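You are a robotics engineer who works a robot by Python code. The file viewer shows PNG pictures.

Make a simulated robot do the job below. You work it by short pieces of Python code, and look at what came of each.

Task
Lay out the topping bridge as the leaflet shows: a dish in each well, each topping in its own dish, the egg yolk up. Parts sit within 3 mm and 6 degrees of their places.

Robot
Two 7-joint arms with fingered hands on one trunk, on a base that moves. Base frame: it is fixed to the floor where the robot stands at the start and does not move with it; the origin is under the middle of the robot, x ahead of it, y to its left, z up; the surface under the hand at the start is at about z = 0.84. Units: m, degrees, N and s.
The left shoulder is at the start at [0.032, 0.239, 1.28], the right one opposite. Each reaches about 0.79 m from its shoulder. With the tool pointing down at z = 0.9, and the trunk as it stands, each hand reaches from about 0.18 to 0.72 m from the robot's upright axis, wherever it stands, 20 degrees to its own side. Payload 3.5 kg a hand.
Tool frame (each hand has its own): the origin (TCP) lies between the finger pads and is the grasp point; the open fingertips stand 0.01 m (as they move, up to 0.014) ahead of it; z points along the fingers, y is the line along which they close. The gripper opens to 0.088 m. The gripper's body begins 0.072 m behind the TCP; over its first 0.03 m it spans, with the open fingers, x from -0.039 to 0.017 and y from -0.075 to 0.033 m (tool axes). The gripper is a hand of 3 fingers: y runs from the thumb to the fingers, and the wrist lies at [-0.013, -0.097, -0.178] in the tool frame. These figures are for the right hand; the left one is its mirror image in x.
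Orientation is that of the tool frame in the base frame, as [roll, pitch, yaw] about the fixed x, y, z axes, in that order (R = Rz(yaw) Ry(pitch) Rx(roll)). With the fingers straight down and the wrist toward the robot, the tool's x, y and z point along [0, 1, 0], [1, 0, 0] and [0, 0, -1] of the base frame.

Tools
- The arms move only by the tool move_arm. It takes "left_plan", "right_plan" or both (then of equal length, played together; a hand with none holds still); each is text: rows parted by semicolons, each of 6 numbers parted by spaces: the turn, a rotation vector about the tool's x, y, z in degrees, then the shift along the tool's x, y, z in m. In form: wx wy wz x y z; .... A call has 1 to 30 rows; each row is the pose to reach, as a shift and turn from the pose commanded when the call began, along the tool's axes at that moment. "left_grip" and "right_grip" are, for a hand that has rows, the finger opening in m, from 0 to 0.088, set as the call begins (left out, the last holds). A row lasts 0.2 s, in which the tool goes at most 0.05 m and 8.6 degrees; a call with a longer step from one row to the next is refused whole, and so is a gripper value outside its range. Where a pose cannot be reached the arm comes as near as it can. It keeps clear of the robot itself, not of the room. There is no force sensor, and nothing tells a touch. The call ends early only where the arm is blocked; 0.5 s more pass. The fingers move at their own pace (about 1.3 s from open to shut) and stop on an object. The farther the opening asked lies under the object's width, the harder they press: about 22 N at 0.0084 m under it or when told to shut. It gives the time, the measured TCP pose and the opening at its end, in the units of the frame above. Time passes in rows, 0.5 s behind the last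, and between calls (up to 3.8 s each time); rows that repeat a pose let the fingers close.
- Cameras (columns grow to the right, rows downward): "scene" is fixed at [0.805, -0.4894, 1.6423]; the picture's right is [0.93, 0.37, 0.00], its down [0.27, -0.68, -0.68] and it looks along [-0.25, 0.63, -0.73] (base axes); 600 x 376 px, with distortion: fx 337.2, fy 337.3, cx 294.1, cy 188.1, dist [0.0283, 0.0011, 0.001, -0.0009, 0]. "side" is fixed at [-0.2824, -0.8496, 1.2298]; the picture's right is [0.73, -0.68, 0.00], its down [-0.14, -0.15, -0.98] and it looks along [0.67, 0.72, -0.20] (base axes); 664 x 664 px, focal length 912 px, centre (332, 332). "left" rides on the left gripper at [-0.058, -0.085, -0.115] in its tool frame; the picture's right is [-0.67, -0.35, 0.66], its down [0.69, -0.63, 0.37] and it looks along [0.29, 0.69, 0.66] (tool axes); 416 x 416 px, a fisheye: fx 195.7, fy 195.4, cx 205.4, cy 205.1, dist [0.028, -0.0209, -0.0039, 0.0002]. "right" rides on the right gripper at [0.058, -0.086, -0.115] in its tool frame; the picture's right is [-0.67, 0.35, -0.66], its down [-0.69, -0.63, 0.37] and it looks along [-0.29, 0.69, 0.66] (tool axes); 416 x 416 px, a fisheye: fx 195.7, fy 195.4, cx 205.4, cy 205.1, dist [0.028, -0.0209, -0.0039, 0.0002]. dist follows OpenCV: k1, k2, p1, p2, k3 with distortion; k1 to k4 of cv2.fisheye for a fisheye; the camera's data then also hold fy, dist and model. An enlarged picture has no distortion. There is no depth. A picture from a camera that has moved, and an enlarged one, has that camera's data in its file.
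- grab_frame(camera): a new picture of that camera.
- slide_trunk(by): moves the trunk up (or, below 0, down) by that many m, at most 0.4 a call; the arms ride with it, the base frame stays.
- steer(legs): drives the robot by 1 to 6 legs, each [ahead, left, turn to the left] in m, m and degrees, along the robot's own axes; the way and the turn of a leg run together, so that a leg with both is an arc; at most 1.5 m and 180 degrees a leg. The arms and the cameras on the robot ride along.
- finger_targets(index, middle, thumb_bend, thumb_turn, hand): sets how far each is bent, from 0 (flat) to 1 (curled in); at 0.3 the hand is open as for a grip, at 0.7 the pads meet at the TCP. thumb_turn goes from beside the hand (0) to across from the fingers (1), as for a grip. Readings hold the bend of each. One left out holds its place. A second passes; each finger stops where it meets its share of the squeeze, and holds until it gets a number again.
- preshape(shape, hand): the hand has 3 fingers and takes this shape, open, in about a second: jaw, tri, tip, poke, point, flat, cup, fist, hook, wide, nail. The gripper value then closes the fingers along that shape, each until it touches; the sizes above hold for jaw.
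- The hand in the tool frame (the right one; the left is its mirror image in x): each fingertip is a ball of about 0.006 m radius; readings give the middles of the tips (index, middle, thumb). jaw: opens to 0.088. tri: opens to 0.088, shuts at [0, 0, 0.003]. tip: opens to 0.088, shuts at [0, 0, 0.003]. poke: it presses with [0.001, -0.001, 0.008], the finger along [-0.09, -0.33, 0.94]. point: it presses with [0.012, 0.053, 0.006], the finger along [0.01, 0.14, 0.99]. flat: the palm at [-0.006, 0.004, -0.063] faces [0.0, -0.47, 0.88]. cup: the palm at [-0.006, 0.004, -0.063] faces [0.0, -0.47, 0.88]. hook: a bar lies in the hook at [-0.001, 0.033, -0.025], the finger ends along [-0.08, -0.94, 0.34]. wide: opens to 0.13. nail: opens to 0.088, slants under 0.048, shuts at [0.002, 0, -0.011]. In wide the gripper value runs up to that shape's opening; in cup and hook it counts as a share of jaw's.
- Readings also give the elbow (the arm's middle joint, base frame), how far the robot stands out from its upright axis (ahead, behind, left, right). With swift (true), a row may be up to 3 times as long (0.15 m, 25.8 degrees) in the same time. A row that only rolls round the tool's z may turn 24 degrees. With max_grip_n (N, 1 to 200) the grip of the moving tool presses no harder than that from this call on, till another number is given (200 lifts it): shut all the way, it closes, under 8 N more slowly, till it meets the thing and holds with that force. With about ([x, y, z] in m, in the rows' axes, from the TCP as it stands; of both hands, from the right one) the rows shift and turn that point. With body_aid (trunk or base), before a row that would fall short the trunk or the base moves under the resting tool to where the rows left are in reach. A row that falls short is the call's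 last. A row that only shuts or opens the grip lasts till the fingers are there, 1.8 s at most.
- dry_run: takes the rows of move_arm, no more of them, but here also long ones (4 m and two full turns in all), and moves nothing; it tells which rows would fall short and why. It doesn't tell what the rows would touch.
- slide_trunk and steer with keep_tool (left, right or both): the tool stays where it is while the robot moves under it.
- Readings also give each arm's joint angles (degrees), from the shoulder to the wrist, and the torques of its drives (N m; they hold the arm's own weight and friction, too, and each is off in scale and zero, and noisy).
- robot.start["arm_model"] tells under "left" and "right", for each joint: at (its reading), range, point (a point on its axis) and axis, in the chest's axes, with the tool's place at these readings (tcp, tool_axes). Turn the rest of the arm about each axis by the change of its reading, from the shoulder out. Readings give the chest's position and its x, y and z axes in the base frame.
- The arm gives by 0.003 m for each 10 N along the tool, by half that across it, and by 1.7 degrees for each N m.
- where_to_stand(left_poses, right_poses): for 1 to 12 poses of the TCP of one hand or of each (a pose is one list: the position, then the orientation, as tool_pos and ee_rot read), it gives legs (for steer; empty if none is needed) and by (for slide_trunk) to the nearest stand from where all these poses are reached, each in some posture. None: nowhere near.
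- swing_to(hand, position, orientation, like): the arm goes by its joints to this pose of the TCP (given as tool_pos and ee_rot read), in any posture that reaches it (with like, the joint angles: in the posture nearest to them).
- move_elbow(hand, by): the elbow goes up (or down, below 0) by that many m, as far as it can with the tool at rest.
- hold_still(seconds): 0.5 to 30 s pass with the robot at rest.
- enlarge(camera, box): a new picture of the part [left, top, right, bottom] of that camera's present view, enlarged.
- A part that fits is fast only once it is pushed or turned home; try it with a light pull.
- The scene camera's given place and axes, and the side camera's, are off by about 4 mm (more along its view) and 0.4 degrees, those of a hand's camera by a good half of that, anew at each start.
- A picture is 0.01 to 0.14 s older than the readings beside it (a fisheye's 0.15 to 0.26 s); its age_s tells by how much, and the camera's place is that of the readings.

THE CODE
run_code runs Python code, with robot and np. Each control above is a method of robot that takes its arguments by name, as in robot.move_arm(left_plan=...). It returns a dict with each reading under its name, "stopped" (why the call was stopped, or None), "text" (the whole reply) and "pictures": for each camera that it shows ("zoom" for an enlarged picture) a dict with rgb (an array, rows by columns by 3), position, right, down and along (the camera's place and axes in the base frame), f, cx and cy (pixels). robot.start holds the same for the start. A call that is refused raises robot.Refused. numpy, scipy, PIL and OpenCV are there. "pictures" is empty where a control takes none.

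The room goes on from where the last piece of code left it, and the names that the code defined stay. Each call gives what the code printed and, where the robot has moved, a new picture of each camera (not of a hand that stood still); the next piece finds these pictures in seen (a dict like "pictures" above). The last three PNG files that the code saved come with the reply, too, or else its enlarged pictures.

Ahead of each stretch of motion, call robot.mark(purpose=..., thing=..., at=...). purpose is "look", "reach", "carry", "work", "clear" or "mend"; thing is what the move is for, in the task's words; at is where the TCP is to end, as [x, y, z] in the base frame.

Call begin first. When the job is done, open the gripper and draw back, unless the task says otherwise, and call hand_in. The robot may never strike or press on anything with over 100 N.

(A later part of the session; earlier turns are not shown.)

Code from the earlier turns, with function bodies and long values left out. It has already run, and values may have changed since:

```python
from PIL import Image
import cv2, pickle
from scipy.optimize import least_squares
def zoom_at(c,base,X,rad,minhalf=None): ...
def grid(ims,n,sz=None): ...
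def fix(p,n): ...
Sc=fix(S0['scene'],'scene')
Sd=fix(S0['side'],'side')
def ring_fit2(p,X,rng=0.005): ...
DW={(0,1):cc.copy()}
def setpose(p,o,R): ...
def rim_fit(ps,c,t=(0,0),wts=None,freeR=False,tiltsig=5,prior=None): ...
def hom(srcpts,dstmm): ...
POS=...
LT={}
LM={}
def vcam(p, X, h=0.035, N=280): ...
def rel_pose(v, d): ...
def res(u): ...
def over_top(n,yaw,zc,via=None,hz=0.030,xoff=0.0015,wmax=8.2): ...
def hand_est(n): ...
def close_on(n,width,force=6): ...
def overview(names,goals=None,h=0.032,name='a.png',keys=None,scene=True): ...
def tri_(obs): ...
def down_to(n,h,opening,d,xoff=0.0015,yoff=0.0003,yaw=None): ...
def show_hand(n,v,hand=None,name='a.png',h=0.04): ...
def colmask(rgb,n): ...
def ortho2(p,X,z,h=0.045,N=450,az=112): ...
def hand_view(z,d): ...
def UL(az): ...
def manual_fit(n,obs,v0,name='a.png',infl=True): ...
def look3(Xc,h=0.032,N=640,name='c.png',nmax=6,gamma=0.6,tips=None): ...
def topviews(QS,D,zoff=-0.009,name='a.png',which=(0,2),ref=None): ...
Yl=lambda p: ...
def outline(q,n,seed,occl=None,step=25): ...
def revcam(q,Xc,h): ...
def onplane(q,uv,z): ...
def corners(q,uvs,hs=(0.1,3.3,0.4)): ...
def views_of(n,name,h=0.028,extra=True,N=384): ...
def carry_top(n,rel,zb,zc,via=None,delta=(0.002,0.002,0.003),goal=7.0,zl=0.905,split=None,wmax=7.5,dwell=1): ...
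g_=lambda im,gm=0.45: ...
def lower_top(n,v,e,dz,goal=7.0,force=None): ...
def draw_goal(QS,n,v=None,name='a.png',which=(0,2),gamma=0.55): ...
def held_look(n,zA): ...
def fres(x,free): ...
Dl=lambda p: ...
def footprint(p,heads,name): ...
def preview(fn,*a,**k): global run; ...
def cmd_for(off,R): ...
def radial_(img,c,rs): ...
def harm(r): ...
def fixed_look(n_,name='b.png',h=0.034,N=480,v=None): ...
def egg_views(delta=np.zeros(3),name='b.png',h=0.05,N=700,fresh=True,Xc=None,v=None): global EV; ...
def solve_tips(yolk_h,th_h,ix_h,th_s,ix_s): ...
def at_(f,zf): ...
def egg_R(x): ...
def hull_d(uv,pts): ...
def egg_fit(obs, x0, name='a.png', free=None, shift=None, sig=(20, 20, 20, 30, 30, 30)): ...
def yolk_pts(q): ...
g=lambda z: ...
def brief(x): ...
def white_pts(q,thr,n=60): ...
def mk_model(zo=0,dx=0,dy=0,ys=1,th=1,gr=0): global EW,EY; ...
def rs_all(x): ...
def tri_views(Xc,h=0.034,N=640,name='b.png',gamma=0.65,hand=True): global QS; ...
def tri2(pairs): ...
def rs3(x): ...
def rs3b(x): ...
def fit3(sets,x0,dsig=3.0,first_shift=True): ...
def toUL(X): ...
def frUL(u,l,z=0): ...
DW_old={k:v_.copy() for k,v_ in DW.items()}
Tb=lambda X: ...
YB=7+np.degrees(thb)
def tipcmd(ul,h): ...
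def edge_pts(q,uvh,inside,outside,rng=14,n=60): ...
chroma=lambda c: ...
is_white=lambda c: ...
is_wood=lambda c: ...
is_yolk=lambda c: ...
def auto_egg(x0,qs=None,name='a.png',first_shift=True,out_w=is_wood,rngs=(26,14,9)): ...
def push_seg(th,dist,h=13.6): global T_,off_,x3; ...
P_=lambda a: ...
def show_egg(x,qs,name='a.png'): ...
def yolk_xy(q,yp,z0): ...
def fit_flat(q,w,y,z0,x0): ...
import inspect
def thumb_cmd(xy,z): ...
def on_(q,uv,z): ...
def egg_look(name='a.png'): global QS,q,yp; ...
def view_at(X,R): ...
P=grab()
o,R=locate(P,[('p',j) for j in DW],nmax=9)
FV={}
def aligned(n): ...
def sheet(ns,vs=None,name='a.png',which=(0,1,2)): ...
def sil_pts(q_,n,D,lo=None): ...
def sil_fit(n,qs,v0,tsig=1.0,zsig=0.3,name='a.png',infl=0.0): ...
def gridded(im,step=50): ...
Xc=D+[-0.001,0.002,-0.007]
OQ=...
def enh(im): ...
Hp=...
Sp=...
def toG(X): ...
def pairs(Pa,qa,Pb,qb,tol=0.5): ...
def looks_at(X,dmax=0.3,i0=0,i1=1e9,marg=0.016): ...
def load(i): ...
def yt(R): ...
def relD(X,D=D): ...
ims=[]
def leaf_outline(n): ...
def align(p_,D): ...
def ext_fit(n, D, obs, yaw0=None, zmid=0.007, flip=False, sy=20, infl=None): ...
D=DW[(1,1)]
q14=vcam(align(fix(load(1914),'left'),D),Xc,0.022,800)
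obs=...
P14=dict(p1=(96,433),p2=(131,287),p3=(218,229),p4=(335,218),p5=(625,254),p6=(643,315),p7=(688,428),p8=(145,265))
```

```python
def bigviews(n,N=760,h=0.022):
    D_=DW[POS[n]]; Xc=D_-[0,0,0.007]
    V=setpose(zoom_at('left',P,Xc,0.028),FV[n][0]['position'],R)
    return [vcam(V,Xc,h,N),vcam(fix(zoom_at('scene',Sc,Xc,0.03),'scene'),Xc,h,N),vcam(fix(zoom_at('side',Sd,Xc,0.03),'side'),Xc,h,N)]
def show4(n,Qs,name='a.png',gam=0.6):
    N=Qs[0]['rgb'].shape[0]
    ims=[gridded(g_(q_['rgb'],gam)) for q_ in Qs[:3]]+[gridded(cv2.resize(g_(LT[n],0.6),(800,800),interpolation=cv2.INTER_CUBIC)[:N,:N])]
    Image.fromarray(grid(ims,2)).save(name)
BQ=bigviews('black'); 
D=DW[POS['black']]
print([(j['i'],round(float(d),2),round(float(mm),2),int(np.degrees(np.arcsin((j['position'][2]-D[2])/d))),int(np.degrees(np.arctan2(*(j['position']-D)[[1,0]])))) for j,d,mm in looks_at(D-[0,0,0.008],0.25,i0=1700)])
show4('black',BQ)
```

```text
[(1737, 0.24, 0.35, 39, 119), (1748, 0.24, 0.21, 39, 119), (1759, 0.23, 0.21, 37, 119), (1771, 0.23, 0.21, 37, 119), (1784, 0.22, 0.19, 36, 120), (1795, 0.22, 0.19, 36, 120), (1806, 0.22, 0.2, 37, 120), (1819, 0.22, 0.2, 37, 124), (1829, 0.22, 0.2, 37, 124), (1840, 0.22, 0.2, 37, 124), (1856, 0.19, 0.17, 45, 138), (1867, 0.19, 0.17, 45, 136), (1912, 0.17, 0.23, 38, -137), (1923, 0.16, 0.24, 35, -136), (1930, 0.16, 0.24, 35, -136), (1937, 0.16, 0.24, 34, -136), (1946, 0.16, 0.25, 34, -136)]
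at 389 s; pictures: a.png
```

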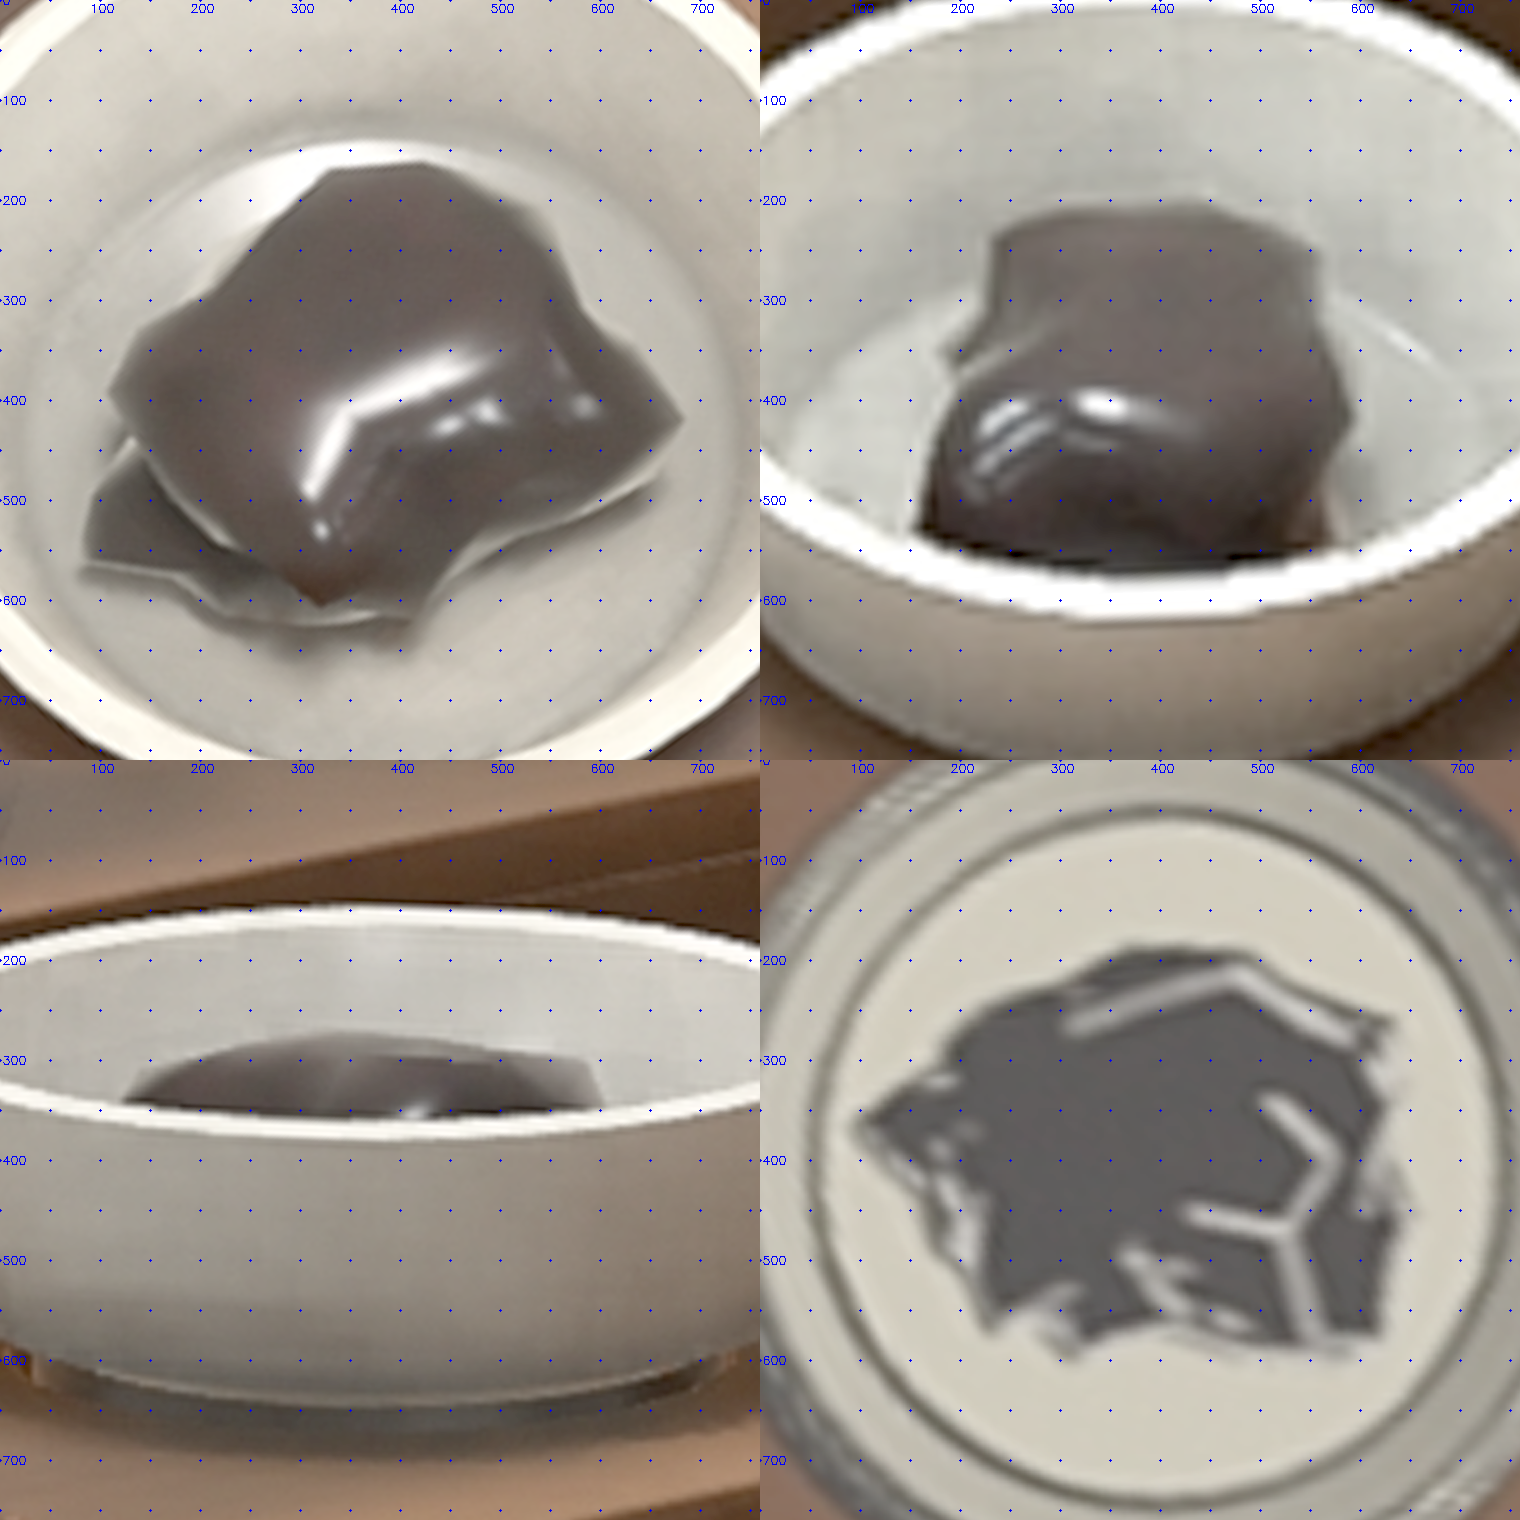

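```python
def vfit(n,D,obs,sxy=5):
    def res(x):
        a=np.radians(YB+x[2]); Rm_=np.array([[np.cos(a),np.sin(a)],[-np.sin(a),np.cos(a)]]); out=[]
        for q_,uv,l in obs:
            p_=np.array([400-l[1],400-l[0]])*0.0625; p_=p_*(1-0.3/np.linalg.norm(p_)); Q_=p_@Rm_+x[:2]
            d_=np.array(q_['along'])+np.array(q_['right'])*(uv[0]-q_['cx'])/q_['f']+np.array(q_['down'])*(uv[1]-q_['cy'])/q_['f']
            nrm=np.array([d_[1],-d_[0]]); nrm/=np.linalg.norm(nrm); out.append(Q_@nrm-((q_['position']-D)[:2]*1e3)@nrm)
        return np.r_[np.array(out)/0.4,x[:2]/sxy]
    s=least_squares(res,[0,0,0],loss='soft_l1'); cov=np.linalg.inv(s.jac.T@s.jac)
    print(n,'xy',s.x[:2].round(2),'|d|',np.hypot(*s.x[:2]).round(2),'dyaw',s.x[2].round(1),'res',(s.fun[:-2]*0.4).round(1),'sd',np.sqrt(np.diag(cov)).round(2)); return s.x
ob=[(BQ[0],(83,560),(98,368)),(BQ[0],(322,603),(232,573)),(BQ[0],(415,615),(310,595)),(BQ[0],(680,420),(620,578)),(BQ[0],(420,162),(480,192)),(BQ[0],(325,172),(365,192))]
vfit('black',D,ob)
Xc=D-[0,0,0.007]
B2=[vcam(align(fix(load(i),'left'),D),Xc,0.022,760) for i in (1856,1912)]
Image.fromarray(np.hstack([gridded(g_(q_['rgb'],0.55)) for q_ in B2])).save('a.png')
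```

```text
black xy [-0.23 -2.42] |d| 2.43 dyaw -5.6 res [ 2.4 -0.1 -0.5  2.   0.  -1. ] sd [4.47 1.5  1.23]
  align [ 0.2  0.7 -0.3] [232] 0.029
  align [0.5 0.3 0.6] [235] 0.026
at 389 s; pictures: a.png
```

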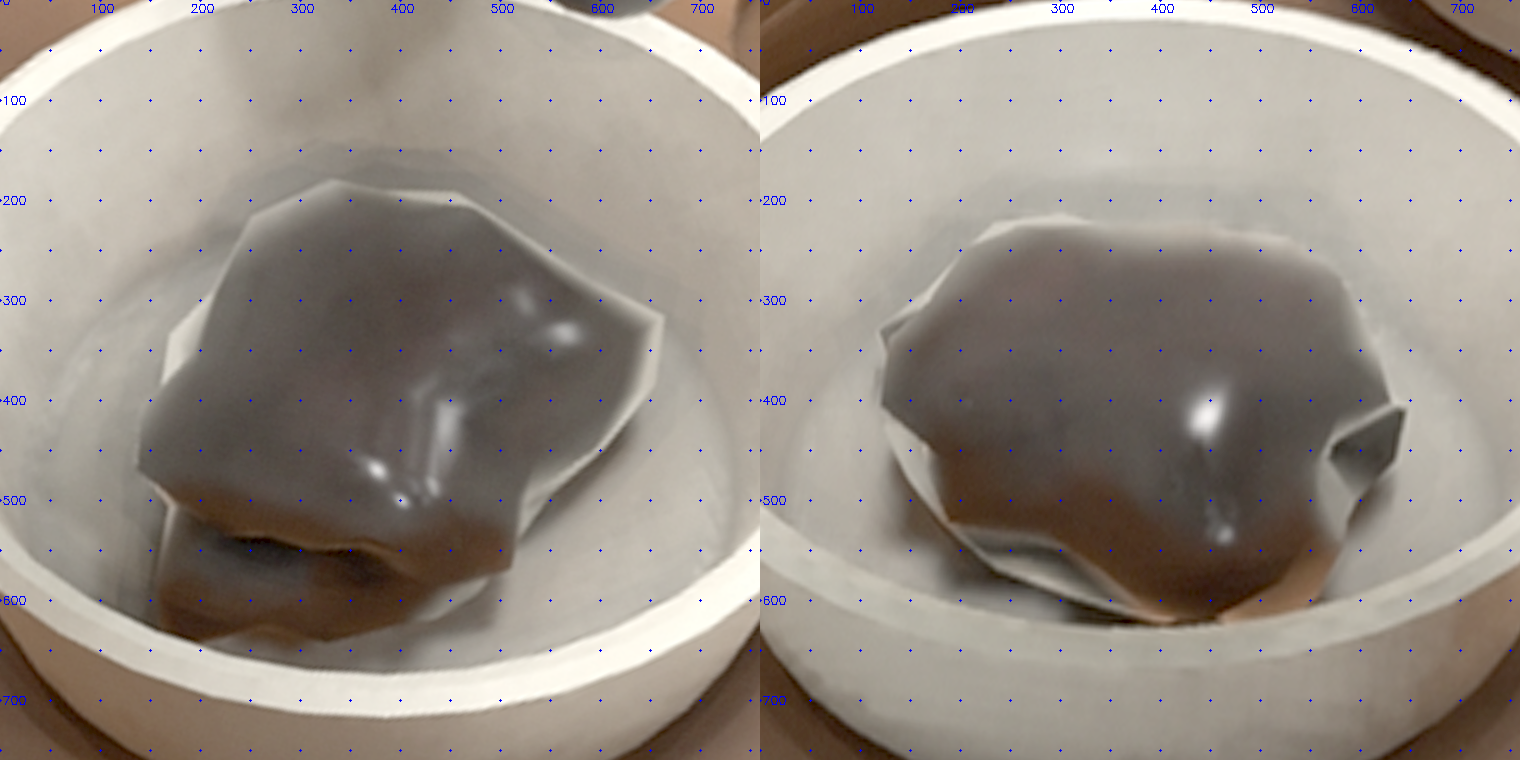

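```python
Hp=dict(a=(83,560),a2=(92,500),b=(322,603),c=(415,615),d=(681,418),e=(420,162),f=(325,172),g=(108,392),h=(140,332),i=(525,208),j=(215,612),k=(625,345),m=(655,475))
Ap=dict(A=(662,316),B=(513,568),C=(138,468),D=(330,180),E=(250,215),F=(455,192),G=(170,335),H=(160,630),I=(655,385),J=(600,448),K=(330,640))
Bp=dict(p=(645,408),q=(120,402),r=(120,330),s=(190,520),t=(235,570),u=(290,214),v=(230,226),w=(525,238),x=(575,275),y=(420,620),z=(636,470))
pairs(Hp,BQ[0],Ap,B2[0],0.35); print(); pairs(Hp,BQ[0],Bp,B2[1],0.35); print(); pairs(Ap,B2[0],Bp,B2[1],0.35)
for u in [(98,368),(232,573),(310,595),(620,578),(480,192),(365,192),(632,265),(635,460),(185,295),(560,590)]: print(u,np.round([(400-u[1])*0.0625,(400-u[0])*0.0625],1))
```

```text
c B [-12.9   4.2   5.2] 0.09
d A [ -9.7 -14.5   8. ] 0.11
e D [ 9.6 -7.4 12.8] 0.11
f E [11.4 -2.1 12.9] 0.06
g C [ 5.7 14.6  9.8] 0.05
m I [-11.1 -12.3   4.7] 0.13

b q [-11.8   9.6  10.8] 0.18
c q [-16.3   6.   15.7] 0.29
c s [-12.9   4.2   5.2] 0.11
e x [ 9.4 -7.3 13.1] 0.06
f w [11.9 -2.4 11.9] 0.06
g v [ 5.7 14.7  9.5] 0.31

B s [-13.    4.2   5.3] 0.02
C v [ 5.6 14.6  9.6] 0.33
D w [ 7.6 -4.9 16. ] 0.09
D x [ 9.5 -7.2 13. ] 0.05
E w [11.8 -2.5 12.2] 0.23
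E x [13.9 -4.9  9. ] 0.19
F p [  5.7 -14.3   8.9] 0.2
(98, 368) [ 2.  18.9]
(232, 573) [-10.8  10.5]
(310, 595) [-12.2   5.6]
(620, 578) [-11.1 -13.8]
(480, 192) [13. -5.]
(365, 192) [13.   2.2]
(632, 265) [  8.4 -14.5]
(635, 460) [ -3.8 -14.7]
(185, 295) [ 6.6 13.4]
(560, 590) [-11.9 -10. ]
at 389 s; pictures: none, as the robot has not moved
```

```python
for z in (0,1.5,3): print(z,toG(on_(BQ[0],(83,560),D[2]-0.0153+z*1e-3)).round(1),toG(on_(BQ[0],(92,500),D[2]-0.0153+z*1e-3)).round(1),toG(on_(BQ[0],(215,612),D[2]-0.0153+z*1e-3)).round(1))
# sharper leaflet copies from all close hand views
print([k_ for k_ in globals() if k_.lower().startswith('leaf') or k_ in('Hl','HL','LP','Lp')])
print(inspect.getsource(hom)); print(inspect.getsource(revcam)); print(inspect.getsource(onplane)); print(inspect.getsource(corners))
```

```text
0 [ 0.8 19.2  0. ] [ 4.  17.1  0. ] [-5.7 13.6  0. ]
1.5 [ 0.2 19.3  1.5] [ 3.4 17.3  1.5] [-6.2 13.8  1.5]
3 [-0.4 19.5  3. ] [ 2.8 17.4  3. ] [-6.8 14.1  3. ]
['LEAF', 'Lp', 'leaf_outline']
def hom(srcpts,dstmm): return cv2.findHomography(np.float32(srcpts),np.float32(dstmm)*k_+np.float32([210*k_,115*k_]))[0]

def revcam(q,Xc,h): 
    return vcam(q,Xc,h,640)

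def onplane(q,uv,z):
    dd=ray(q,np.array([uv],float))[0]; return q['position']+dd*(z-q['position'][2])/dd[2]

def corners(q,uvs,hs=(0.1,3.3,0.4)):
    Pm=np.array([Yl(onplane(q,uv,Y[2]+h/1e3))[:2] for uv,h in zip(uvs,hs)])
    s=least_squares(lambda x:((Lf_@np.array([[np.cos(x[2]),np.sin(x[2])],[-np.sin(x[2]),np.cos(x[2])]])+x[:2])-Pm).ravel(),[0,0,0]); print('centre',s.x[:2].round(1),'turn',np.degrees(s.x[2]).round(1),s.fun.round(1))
at 389 s; pictures: none, as the robot has not moved
```

```python
D=DW[POS['yellow']]; Xc=D-[0,0,0.007]
YQ=bigviews('yellow')
print([(j['i'],round(float(d),2),round(float(mm),2),int(np.degrees(np.arcsin((j['position'][2]-D[2])/d))),int(np.degrees(np.arctan2(*(j['position']-D)[[1,0]])))) for j,d,mm in looks_at(D-[0,0,0.008],0.25,i0=1700)])
show4('yellow',YQ,gam=0.8)
```

```text
[(1744, 0.17, 0.27, 61, -177), (1755, 0.16, 0.27, 60, -178), (1767, 0.16, 0.27, 60, -178), (1780, 0.15, 0.27, 59, -173), (1791, 0.15, 0.27, 59, -173), (1802, 0.16, 0.27, 59, -173), (1815, 0.16, 0.28, 56, -165), (1825, 0.16, 0.28, 56, -165), (1836, 0.16, 0.28, 56, -165), (1855, 0.18, 0.43, 51, -134), (1866, 0.17, 0.43, 51, -134)]
at 389 s; pictures: a.png
```

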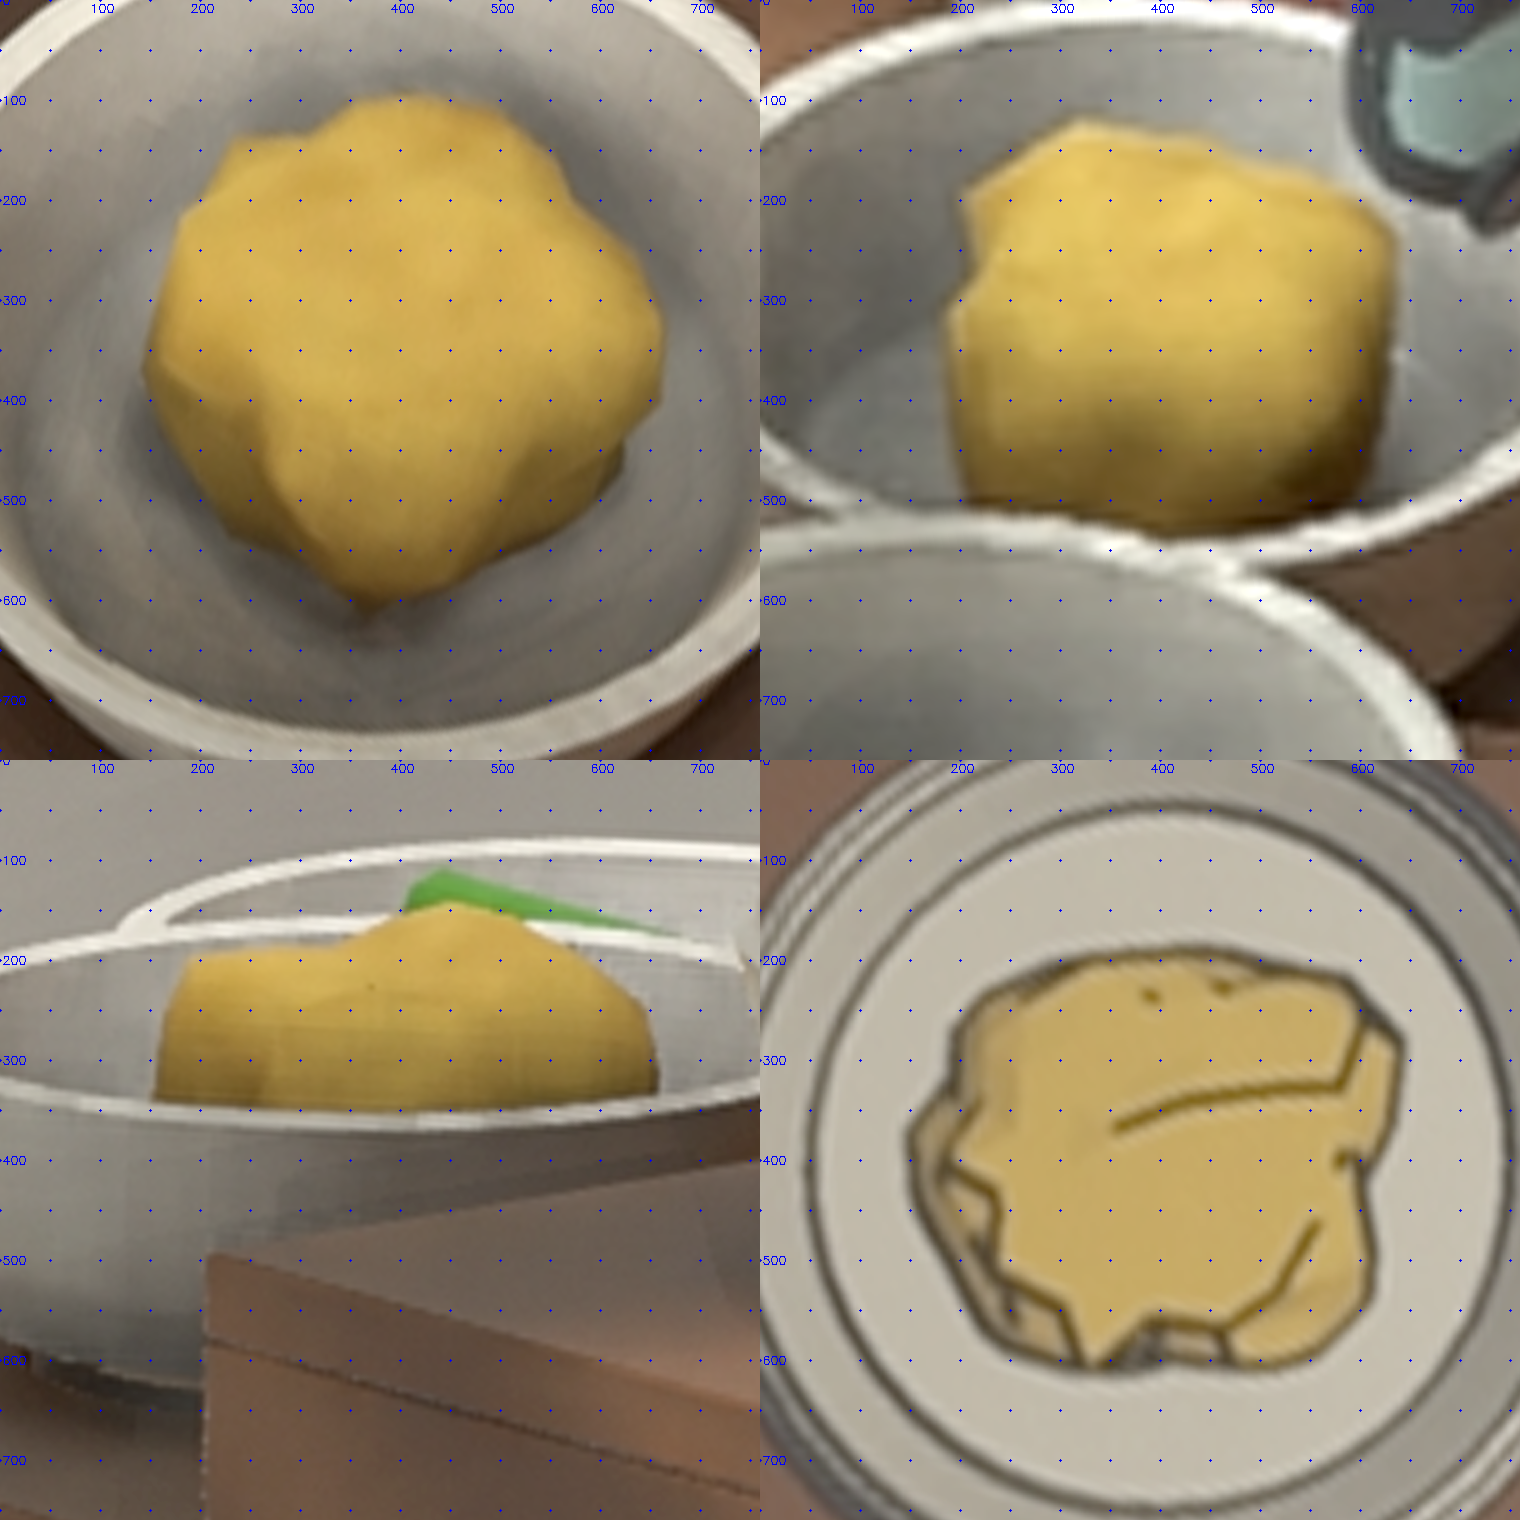

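```python
Y2=[vcam(align(fix(load(i),'left'),D),Xc,0.022,760) for i in (1780,1855)]
Image.fromarray(np.hstack([gridded(g_(q_['rgb'],0.7)) for q_ in Y2])).save('a.png')
```

```text
align [-0.1  3.5  0. ] [231] 0.035
  align [-0.7  2.5  0.8] [200] 0.073
at 389 s; pictures: a.png
```

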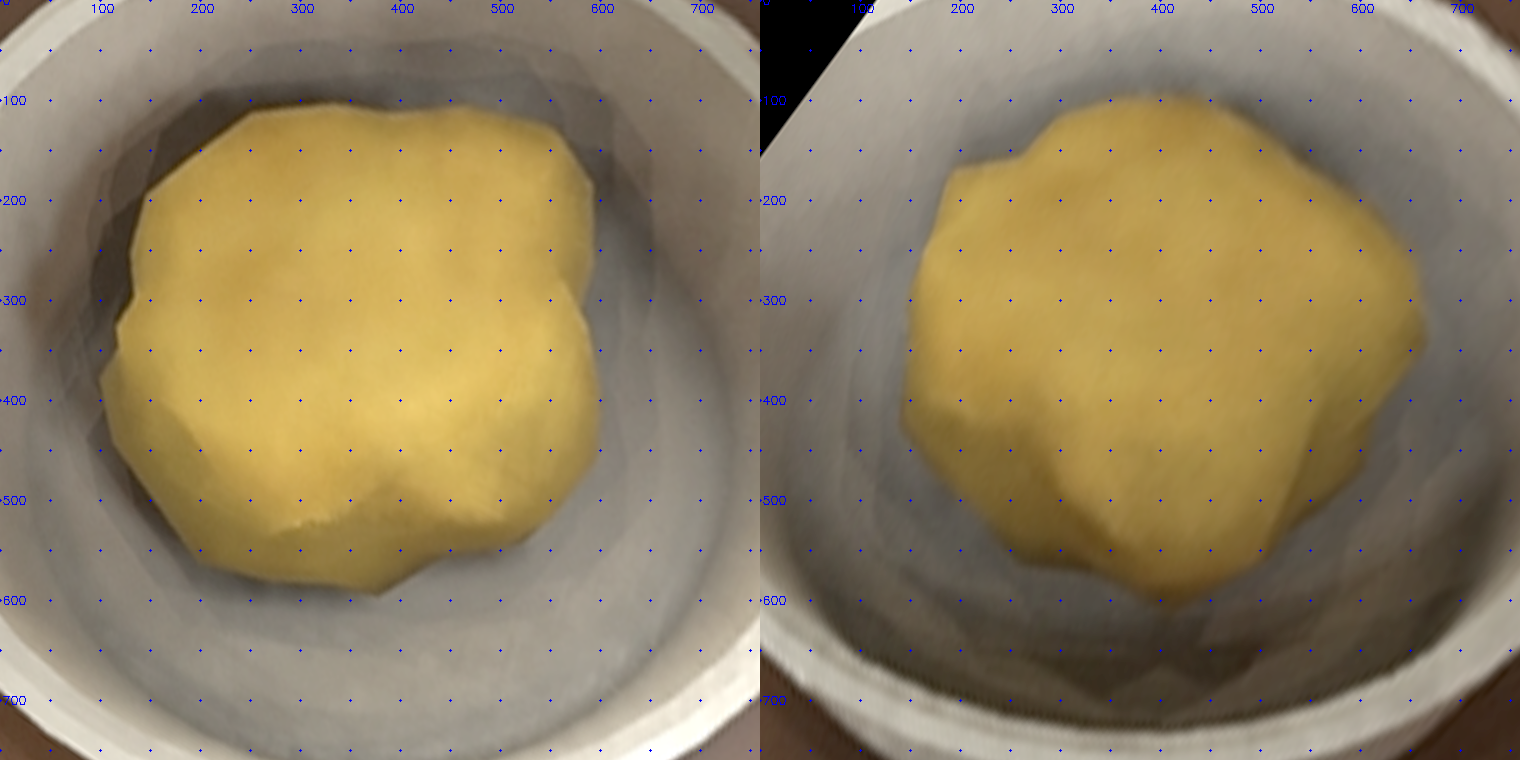

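```python
Ap=dict(a=(117,327),b=(100,382),c=(148,192),d=(132,255),e=(255,112),f=(552,128),g=(594,188),h=(590,265),i=(600,400),j=(597,450),k=(520,545),l=(375,595),m=(205,563),n=(270,535),o=(510,522),p=(462,106),q=(335,102))
Hp=dict(A=(235,137),B=(180,215),C=(143,368),D=(368,615),E=(662,325),F=(662,400),G=(622,470),H=(232,535),I=(420,93),J=(500,108),K=(365,100),L=(450,593),M=(630,255))
Sp=dict(s1=(320,120),s2=(203,192),s3=(186,315),s4=(635,238),s5=(600,200))
Tp=dict(t1=(188,197),t2=(450,142),t3=(640,240))
pairs(Ap,Y2[0],Hp,YQ[0],0.35); print(); pairs(Hp,YQ[0],Sp,YQ[1],0.45); print(); pairs(Ap,Y2[0],Sp,YQ[1],0.4); print(); pairs(Hp,YQ[0],Tp,YQ[2],0.4)
for u in [(185,405),(150,378),(195,275),(230,232),(330,605),(240,520),(465,570),(585,218),(640,280),(632,365),(612,535),(555,597),(230,575),(580,325)]: print(u,np.round([(400-u[1])*0.0625,(400-u[0])*0.0625],1))
```

```text
a A [ 1.5 14.5 15.7] 0.12
e J [14.2  5.8 16. ] 0.23
f E [ 11.5 -11.1  15.7] 0.05
h G [  6.8 -13.2   7.2] 0.27
k D [-7.7 -7.6 -0.5] 0.15
l H [-10.3   1.4   0.3] 0.1
m C [-8.9 11.   5.4] 0.29
p M [13.6 -6.2 15.2] 0.14

B s1 [-5.3 11.1 18.4] 0.05
I s4 [13.3 11.6 11.9] 0.25
I s5 [11.5  9.7 15.7] 0.29
J s4 [14.1  5.6 16.1] 0.27
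J s5 [12.4  3.8 19.9] 0.31

c s5 [10.9 12.3 13.6] 0.22
e s4 [14.   5.7 15.9] 0.06
j s3 [ -9.8 -10.4  19. ] 0.37
m s2 [-12.   10.7  12.9] 0.3
n s2 [-11.5   7.1  15.4] 0.02

B t1 [-5.2 11.4 17.9] 0.14
F t3 [  6.9 -15.7  18.3] 0.18
(185, 405) [-0.3 13.4]
(150, 378) [ 1.4 15.6]
(195, 275) [ 7.8 12.8]
(230, 232) [10.5 10.6]
(330, 605) [-12.8   4.4]
(240, 520) [-7.5 10. ]
(465, 570) [-10.6  -4.1]
(585, 218) [ 11.4 -11.6]
(640, 280) [  7.5 -15. ]
(632, 365) [  2.2 -14.5]
(612, 535) [ -8.4 -13.2]
(555, 597) [-12.3  -9.7]
(230, 575) [-10.9  10.6]
(580, 325) [  4.7 -11.2]
at 389 s; pictures: none, as the robot has not moved
```

```python
for n in ('brown','red','tan'):
    D=DW[POS[n]]
    print(n,[(j['i'],round(float(d),2),round(float(mm),2),int(np.degrees(np.arcsin((j['position'][2]-D[2])/d))),int(np.degrees(np.arctan2(*(j['position']-D)[[1,0]])))) for j,d,mm in looks_at(D-[0,0,0.008],0.26,i0=1600)])
D=DW[POS['red']]; Xc=D-[0,0,0.007]
RQ=bigviews('red')
```

```text
brown [(1746, 0.21, 0.29, 44, -174), (1757, 0.21, 0.29, 43, -174), (1769, 0.21, 0.28, 43, -174), (1782, 0.2, 0.28, 41, -172), (1793, 0.2, 0.28, 41, -172), (1804, 0.2, 0.28, 41, -172), (1817, 0.21, 0.28, 39, -168), (1827, 0.21, 0.28, 39, -168), (1838, 0.21, 0.28, 39, -168), (1858, 0.22, 0.27, 38, -151), (1869, 0.22, 0.27, 38, -151)]
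red [(1747, 0.22, 0.23, 37, 158), (1758, 0.21, 0.22, 35, 157), (1770, 0.21, 0.22, 35, 157), (1783, 0.2, 0.22, 33, 159), (1794, 0.2, 0.22, 33, 159), (1805, 0.2, 0.21, 34, 159), (1818, 0.21, 0.21, 33, 163), (1828, 0.21, 0.21, 33, 163), (1839, 0.21, 0.21, 33, 163), (1857, 0.21, 0.25, 36, -177), (1868, 0.2, 0.25, 35, -178), (1913, 0.26, 0.77, 20, -132), (1915, 0.26, 0.71, 20, -132), (1916, 0.26, 0.7, 20, -132)]
tan [(1619, 0.21, 0.31, 14, -165), (1627, 0.21, 0.31, 14, -165), (1917, 0.23, 0.44, 33, -172)]
at 389 s; pictures: 2018_zoom.png, 2019_zoom.png, 2020_zoom.png
```

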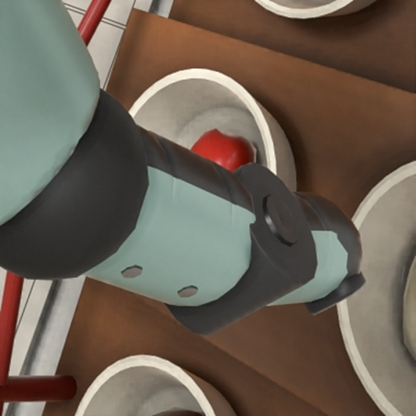

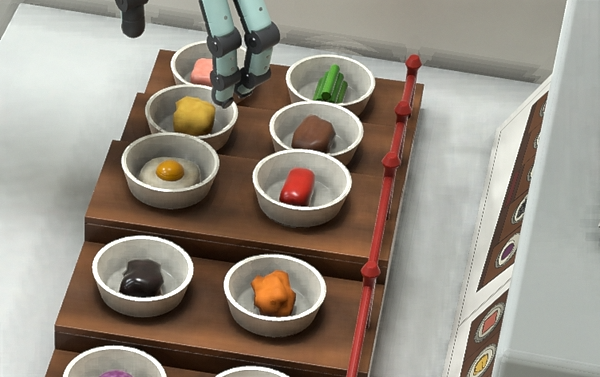

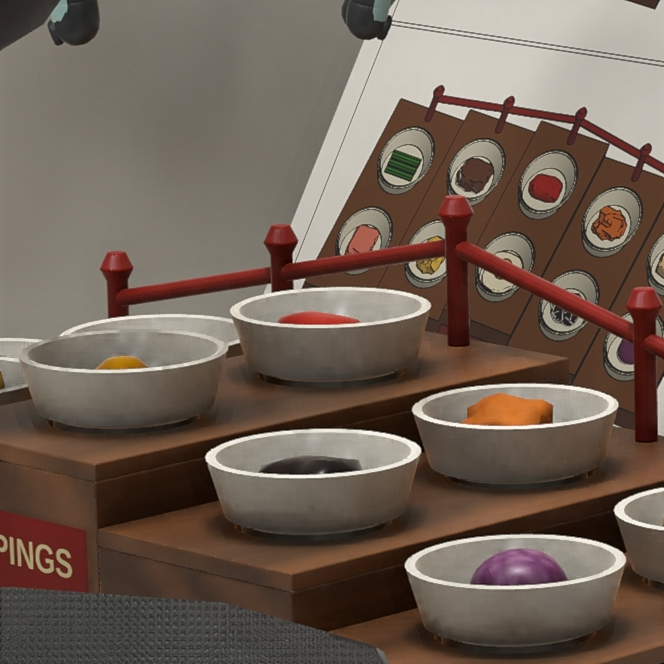

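```python
R2=[vcam(align(fix(load(i),'left'),D),Xc,0.022,760) for i in (1747,1857)]
show4('red',[R2[0],R2[1],RQ[1]],gam=0.7,name='a.png')
D=DW[POS['brown']]; Xc=D-[0,0,0.007]
NQ=bigviews('brown'); N2=[vcam(align(fix(load(i),'left'),D),Xc,0.022,760) for i in (1746,)]
show4('brown',[N2[0],NQ[0],NQ[1]],gam=0.7,name='b.png')
```

```text
align [-0.7  3.5 -2.7] [156] 0.039
  align [0.3 2.1 0.4] [239] 0.031
  align [-2.2  4.  -1.9] [240] 0.035
at 389 s; pictures: a.png, b.png
```

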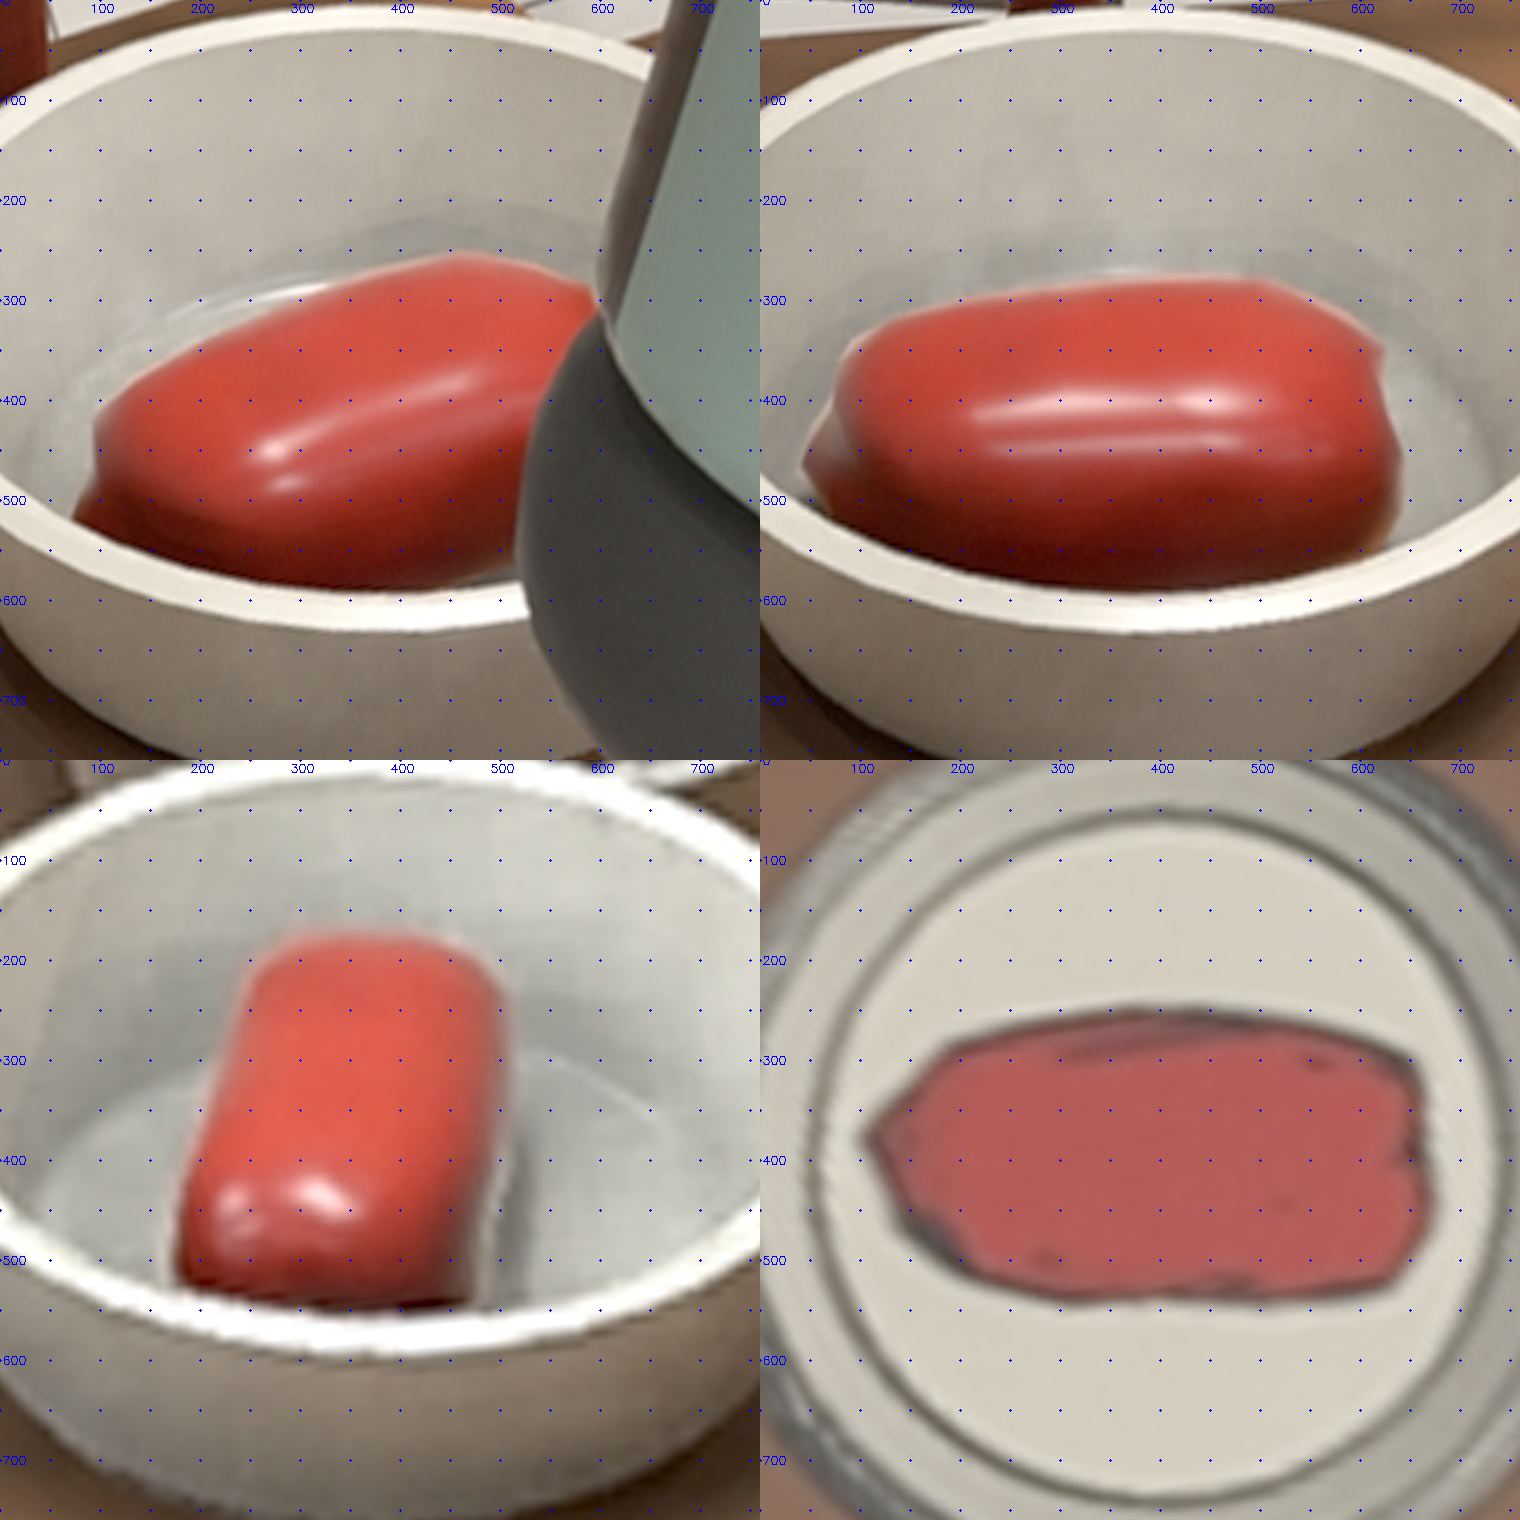

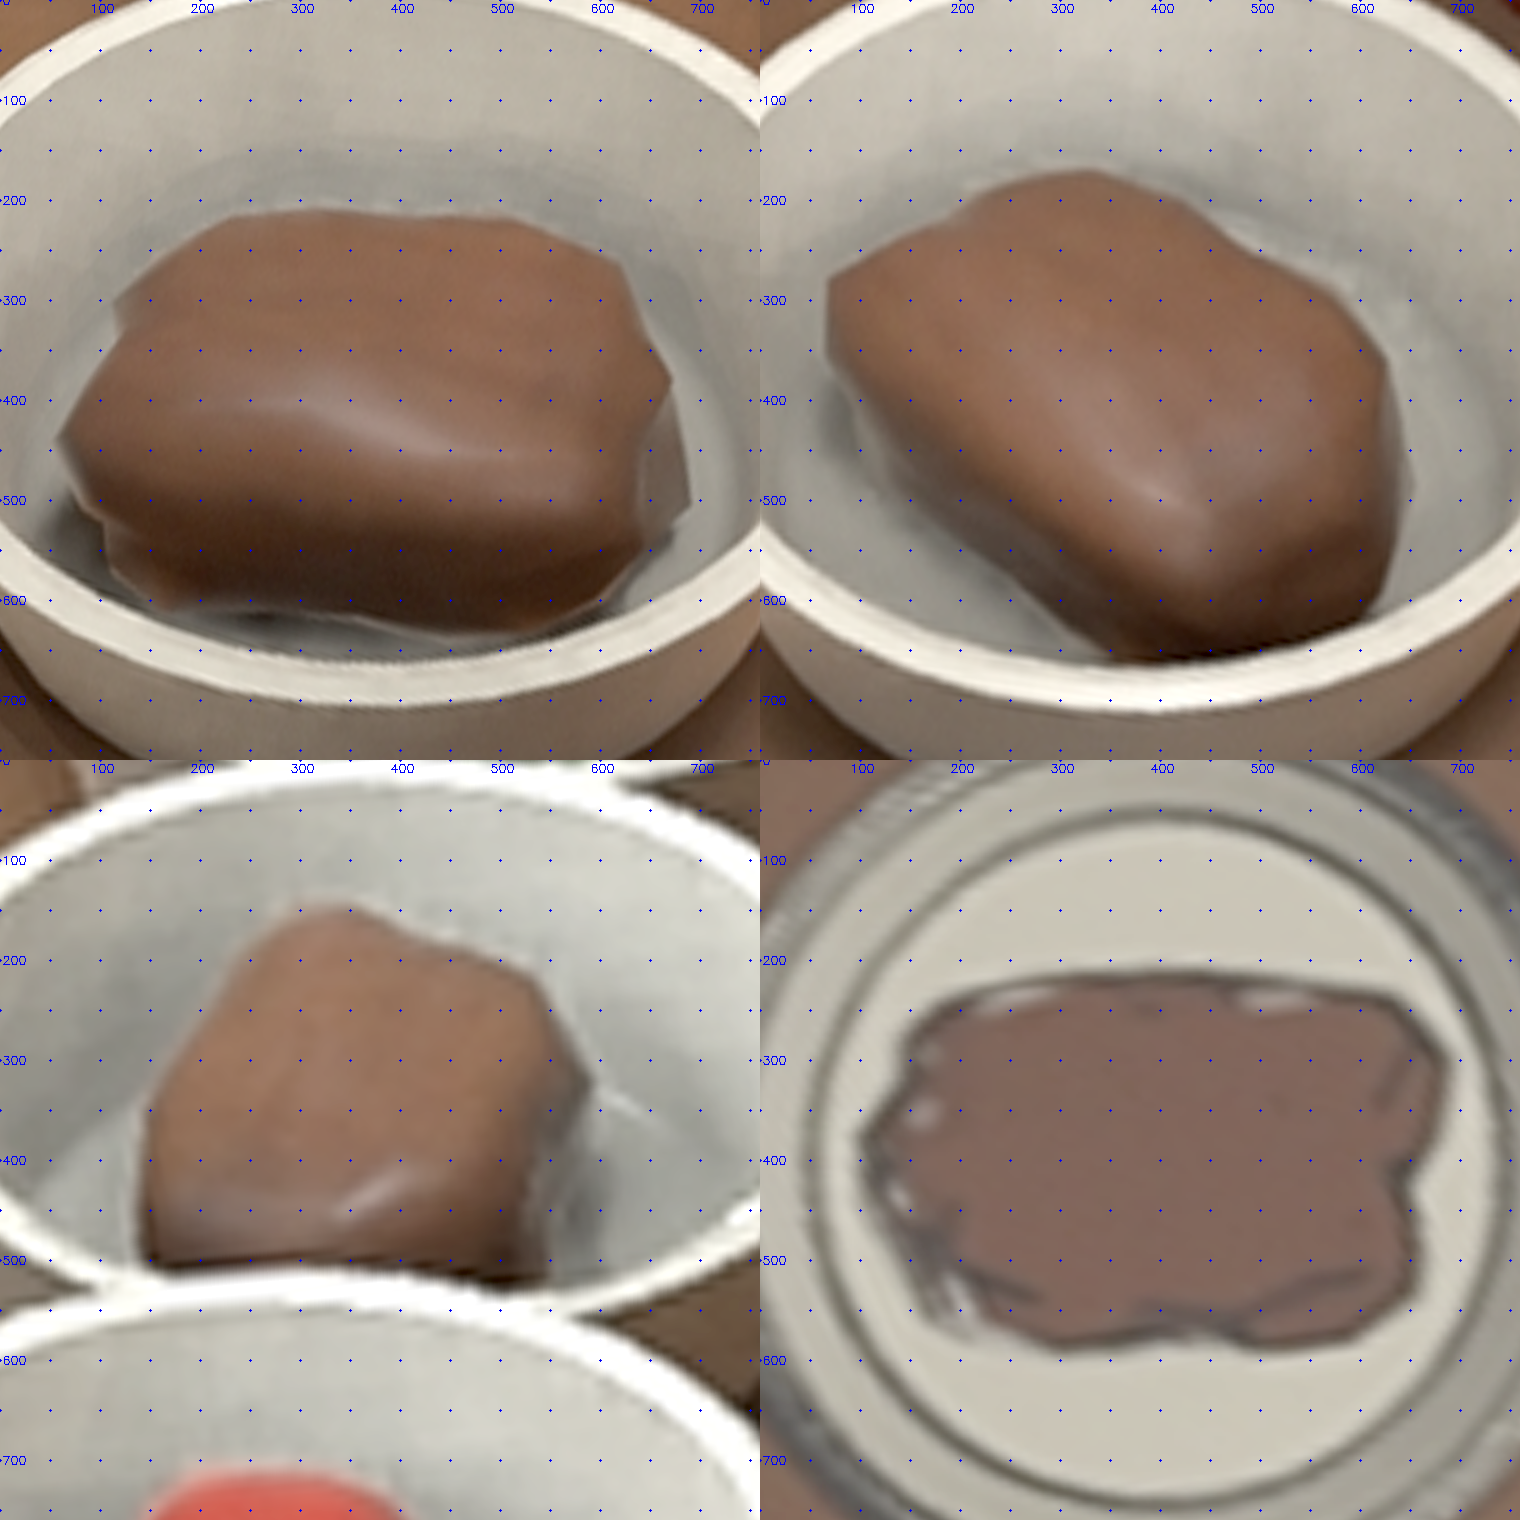

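```python
D=DW[POS['red']]
ext_fit('red',D,[(R2[1],(42,465),-1),(R2[1],(641,470),1),(RQ[1],(172,510),-1),(RQ[1],(508,270),1)],infl=0.5,sy=5)
print('red corners',toG(tri2([(R2[0],(462,253)),(R2[1],(500,280))])).round(1))
D=DW[POS['brown']]
ext_fit('brown',D,[(N2[0],(57,438),-1),(N2[0],(691,503),1),(NQ[0],(66,350),-1),(NQ[0],(655,485),1),(NQ[1],(134,450),-1),(NQ[1],(592,322),1)],infl=0.5,flip=True,sy=5)
Ap=dict(a=(57,438),b=(113,303),c=(232,216),d=(318,209),e=(515,219),f=(620,265),g=(671,380),h=(691,503),i=(670,540),j=(163,611),k=(530,632),l=(106,565),m=(80,500))
Hp=dict(A=(68,280),B=(66,355),C=(240,185),D=(335,168),E=(420,200),F=(575,292),G=(627,358),H=(655,485),I=(625,590),J=(135,490))
Sp=dict(s1=(345,142),s2=(533,214),s3=(592,322),s4=(145,350),s5=(290,152))
pairs(Ap,N2[0],Hp,NQ[0],0.4); print(); pairs(Ap,N2[0],Sp,NQ[1],0.4)
for u in [(685,300),(635,238),(660,520),(600,575),(100,380),(145,275),(290,590),(510,590)]: print(u,np.round([-(400-u[1])*0.0625,-(400-u[0])*0.0625],1))
```

```text
red xy [-2.3   1.63] |d| 2.82 dyaw -4.8 line 0.87 res [ 0.18  0.19 -0.02  0.02] sd [0.19 0.18 1.3  0.13]
red corners [ 2.8 -7.4 12.8]
brown xy [-1.33 -0.05] |d| 1.34 dyaw -10.2 line 0.7 res [ 0.06  0.02  0.1   0.14 -0.06 -0.06] sd [0.16 0.14 1.16 0.1 ]
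a A [-4.5 18.7 10.1] 0.11
c D [ 7.8  8.  14.6] 0.02
d E [ 9.   2.9 13.6] 0.08

g s4 [-12.2 -14.6  20.1] 0.07
(685, 300) [-6.2 17.8]
(635, 238) [-10.1  14.7]
(660, 520) [ 7.5 16.2]
(600, 575) [10.9 12.5]
(100, 380) [ -1.2 -18.8]
(145, 275) [ -7.8 -15.9]
(290, 590) [11.9 -6.9]
(510, 590) [11.9  6.9]
at 389 s; pictures: none, as the robot has not moved
```

```python
D=DW[POS['tan']]; Xc=D-[0,0,0.007]
TQ=bigviews('tan'); T2=[vcam(align(fix(load(i),'left'),D),Xc,0.022,760) for i in (1917,)]
show4('tan',[TQ[0],T2[0],TQ[1]],gam=1.3,name='a.png')
```

```text
align [ 0.5 -4.4 -0.2] [16] 0.071
at 389 s; pictures: a.png
```

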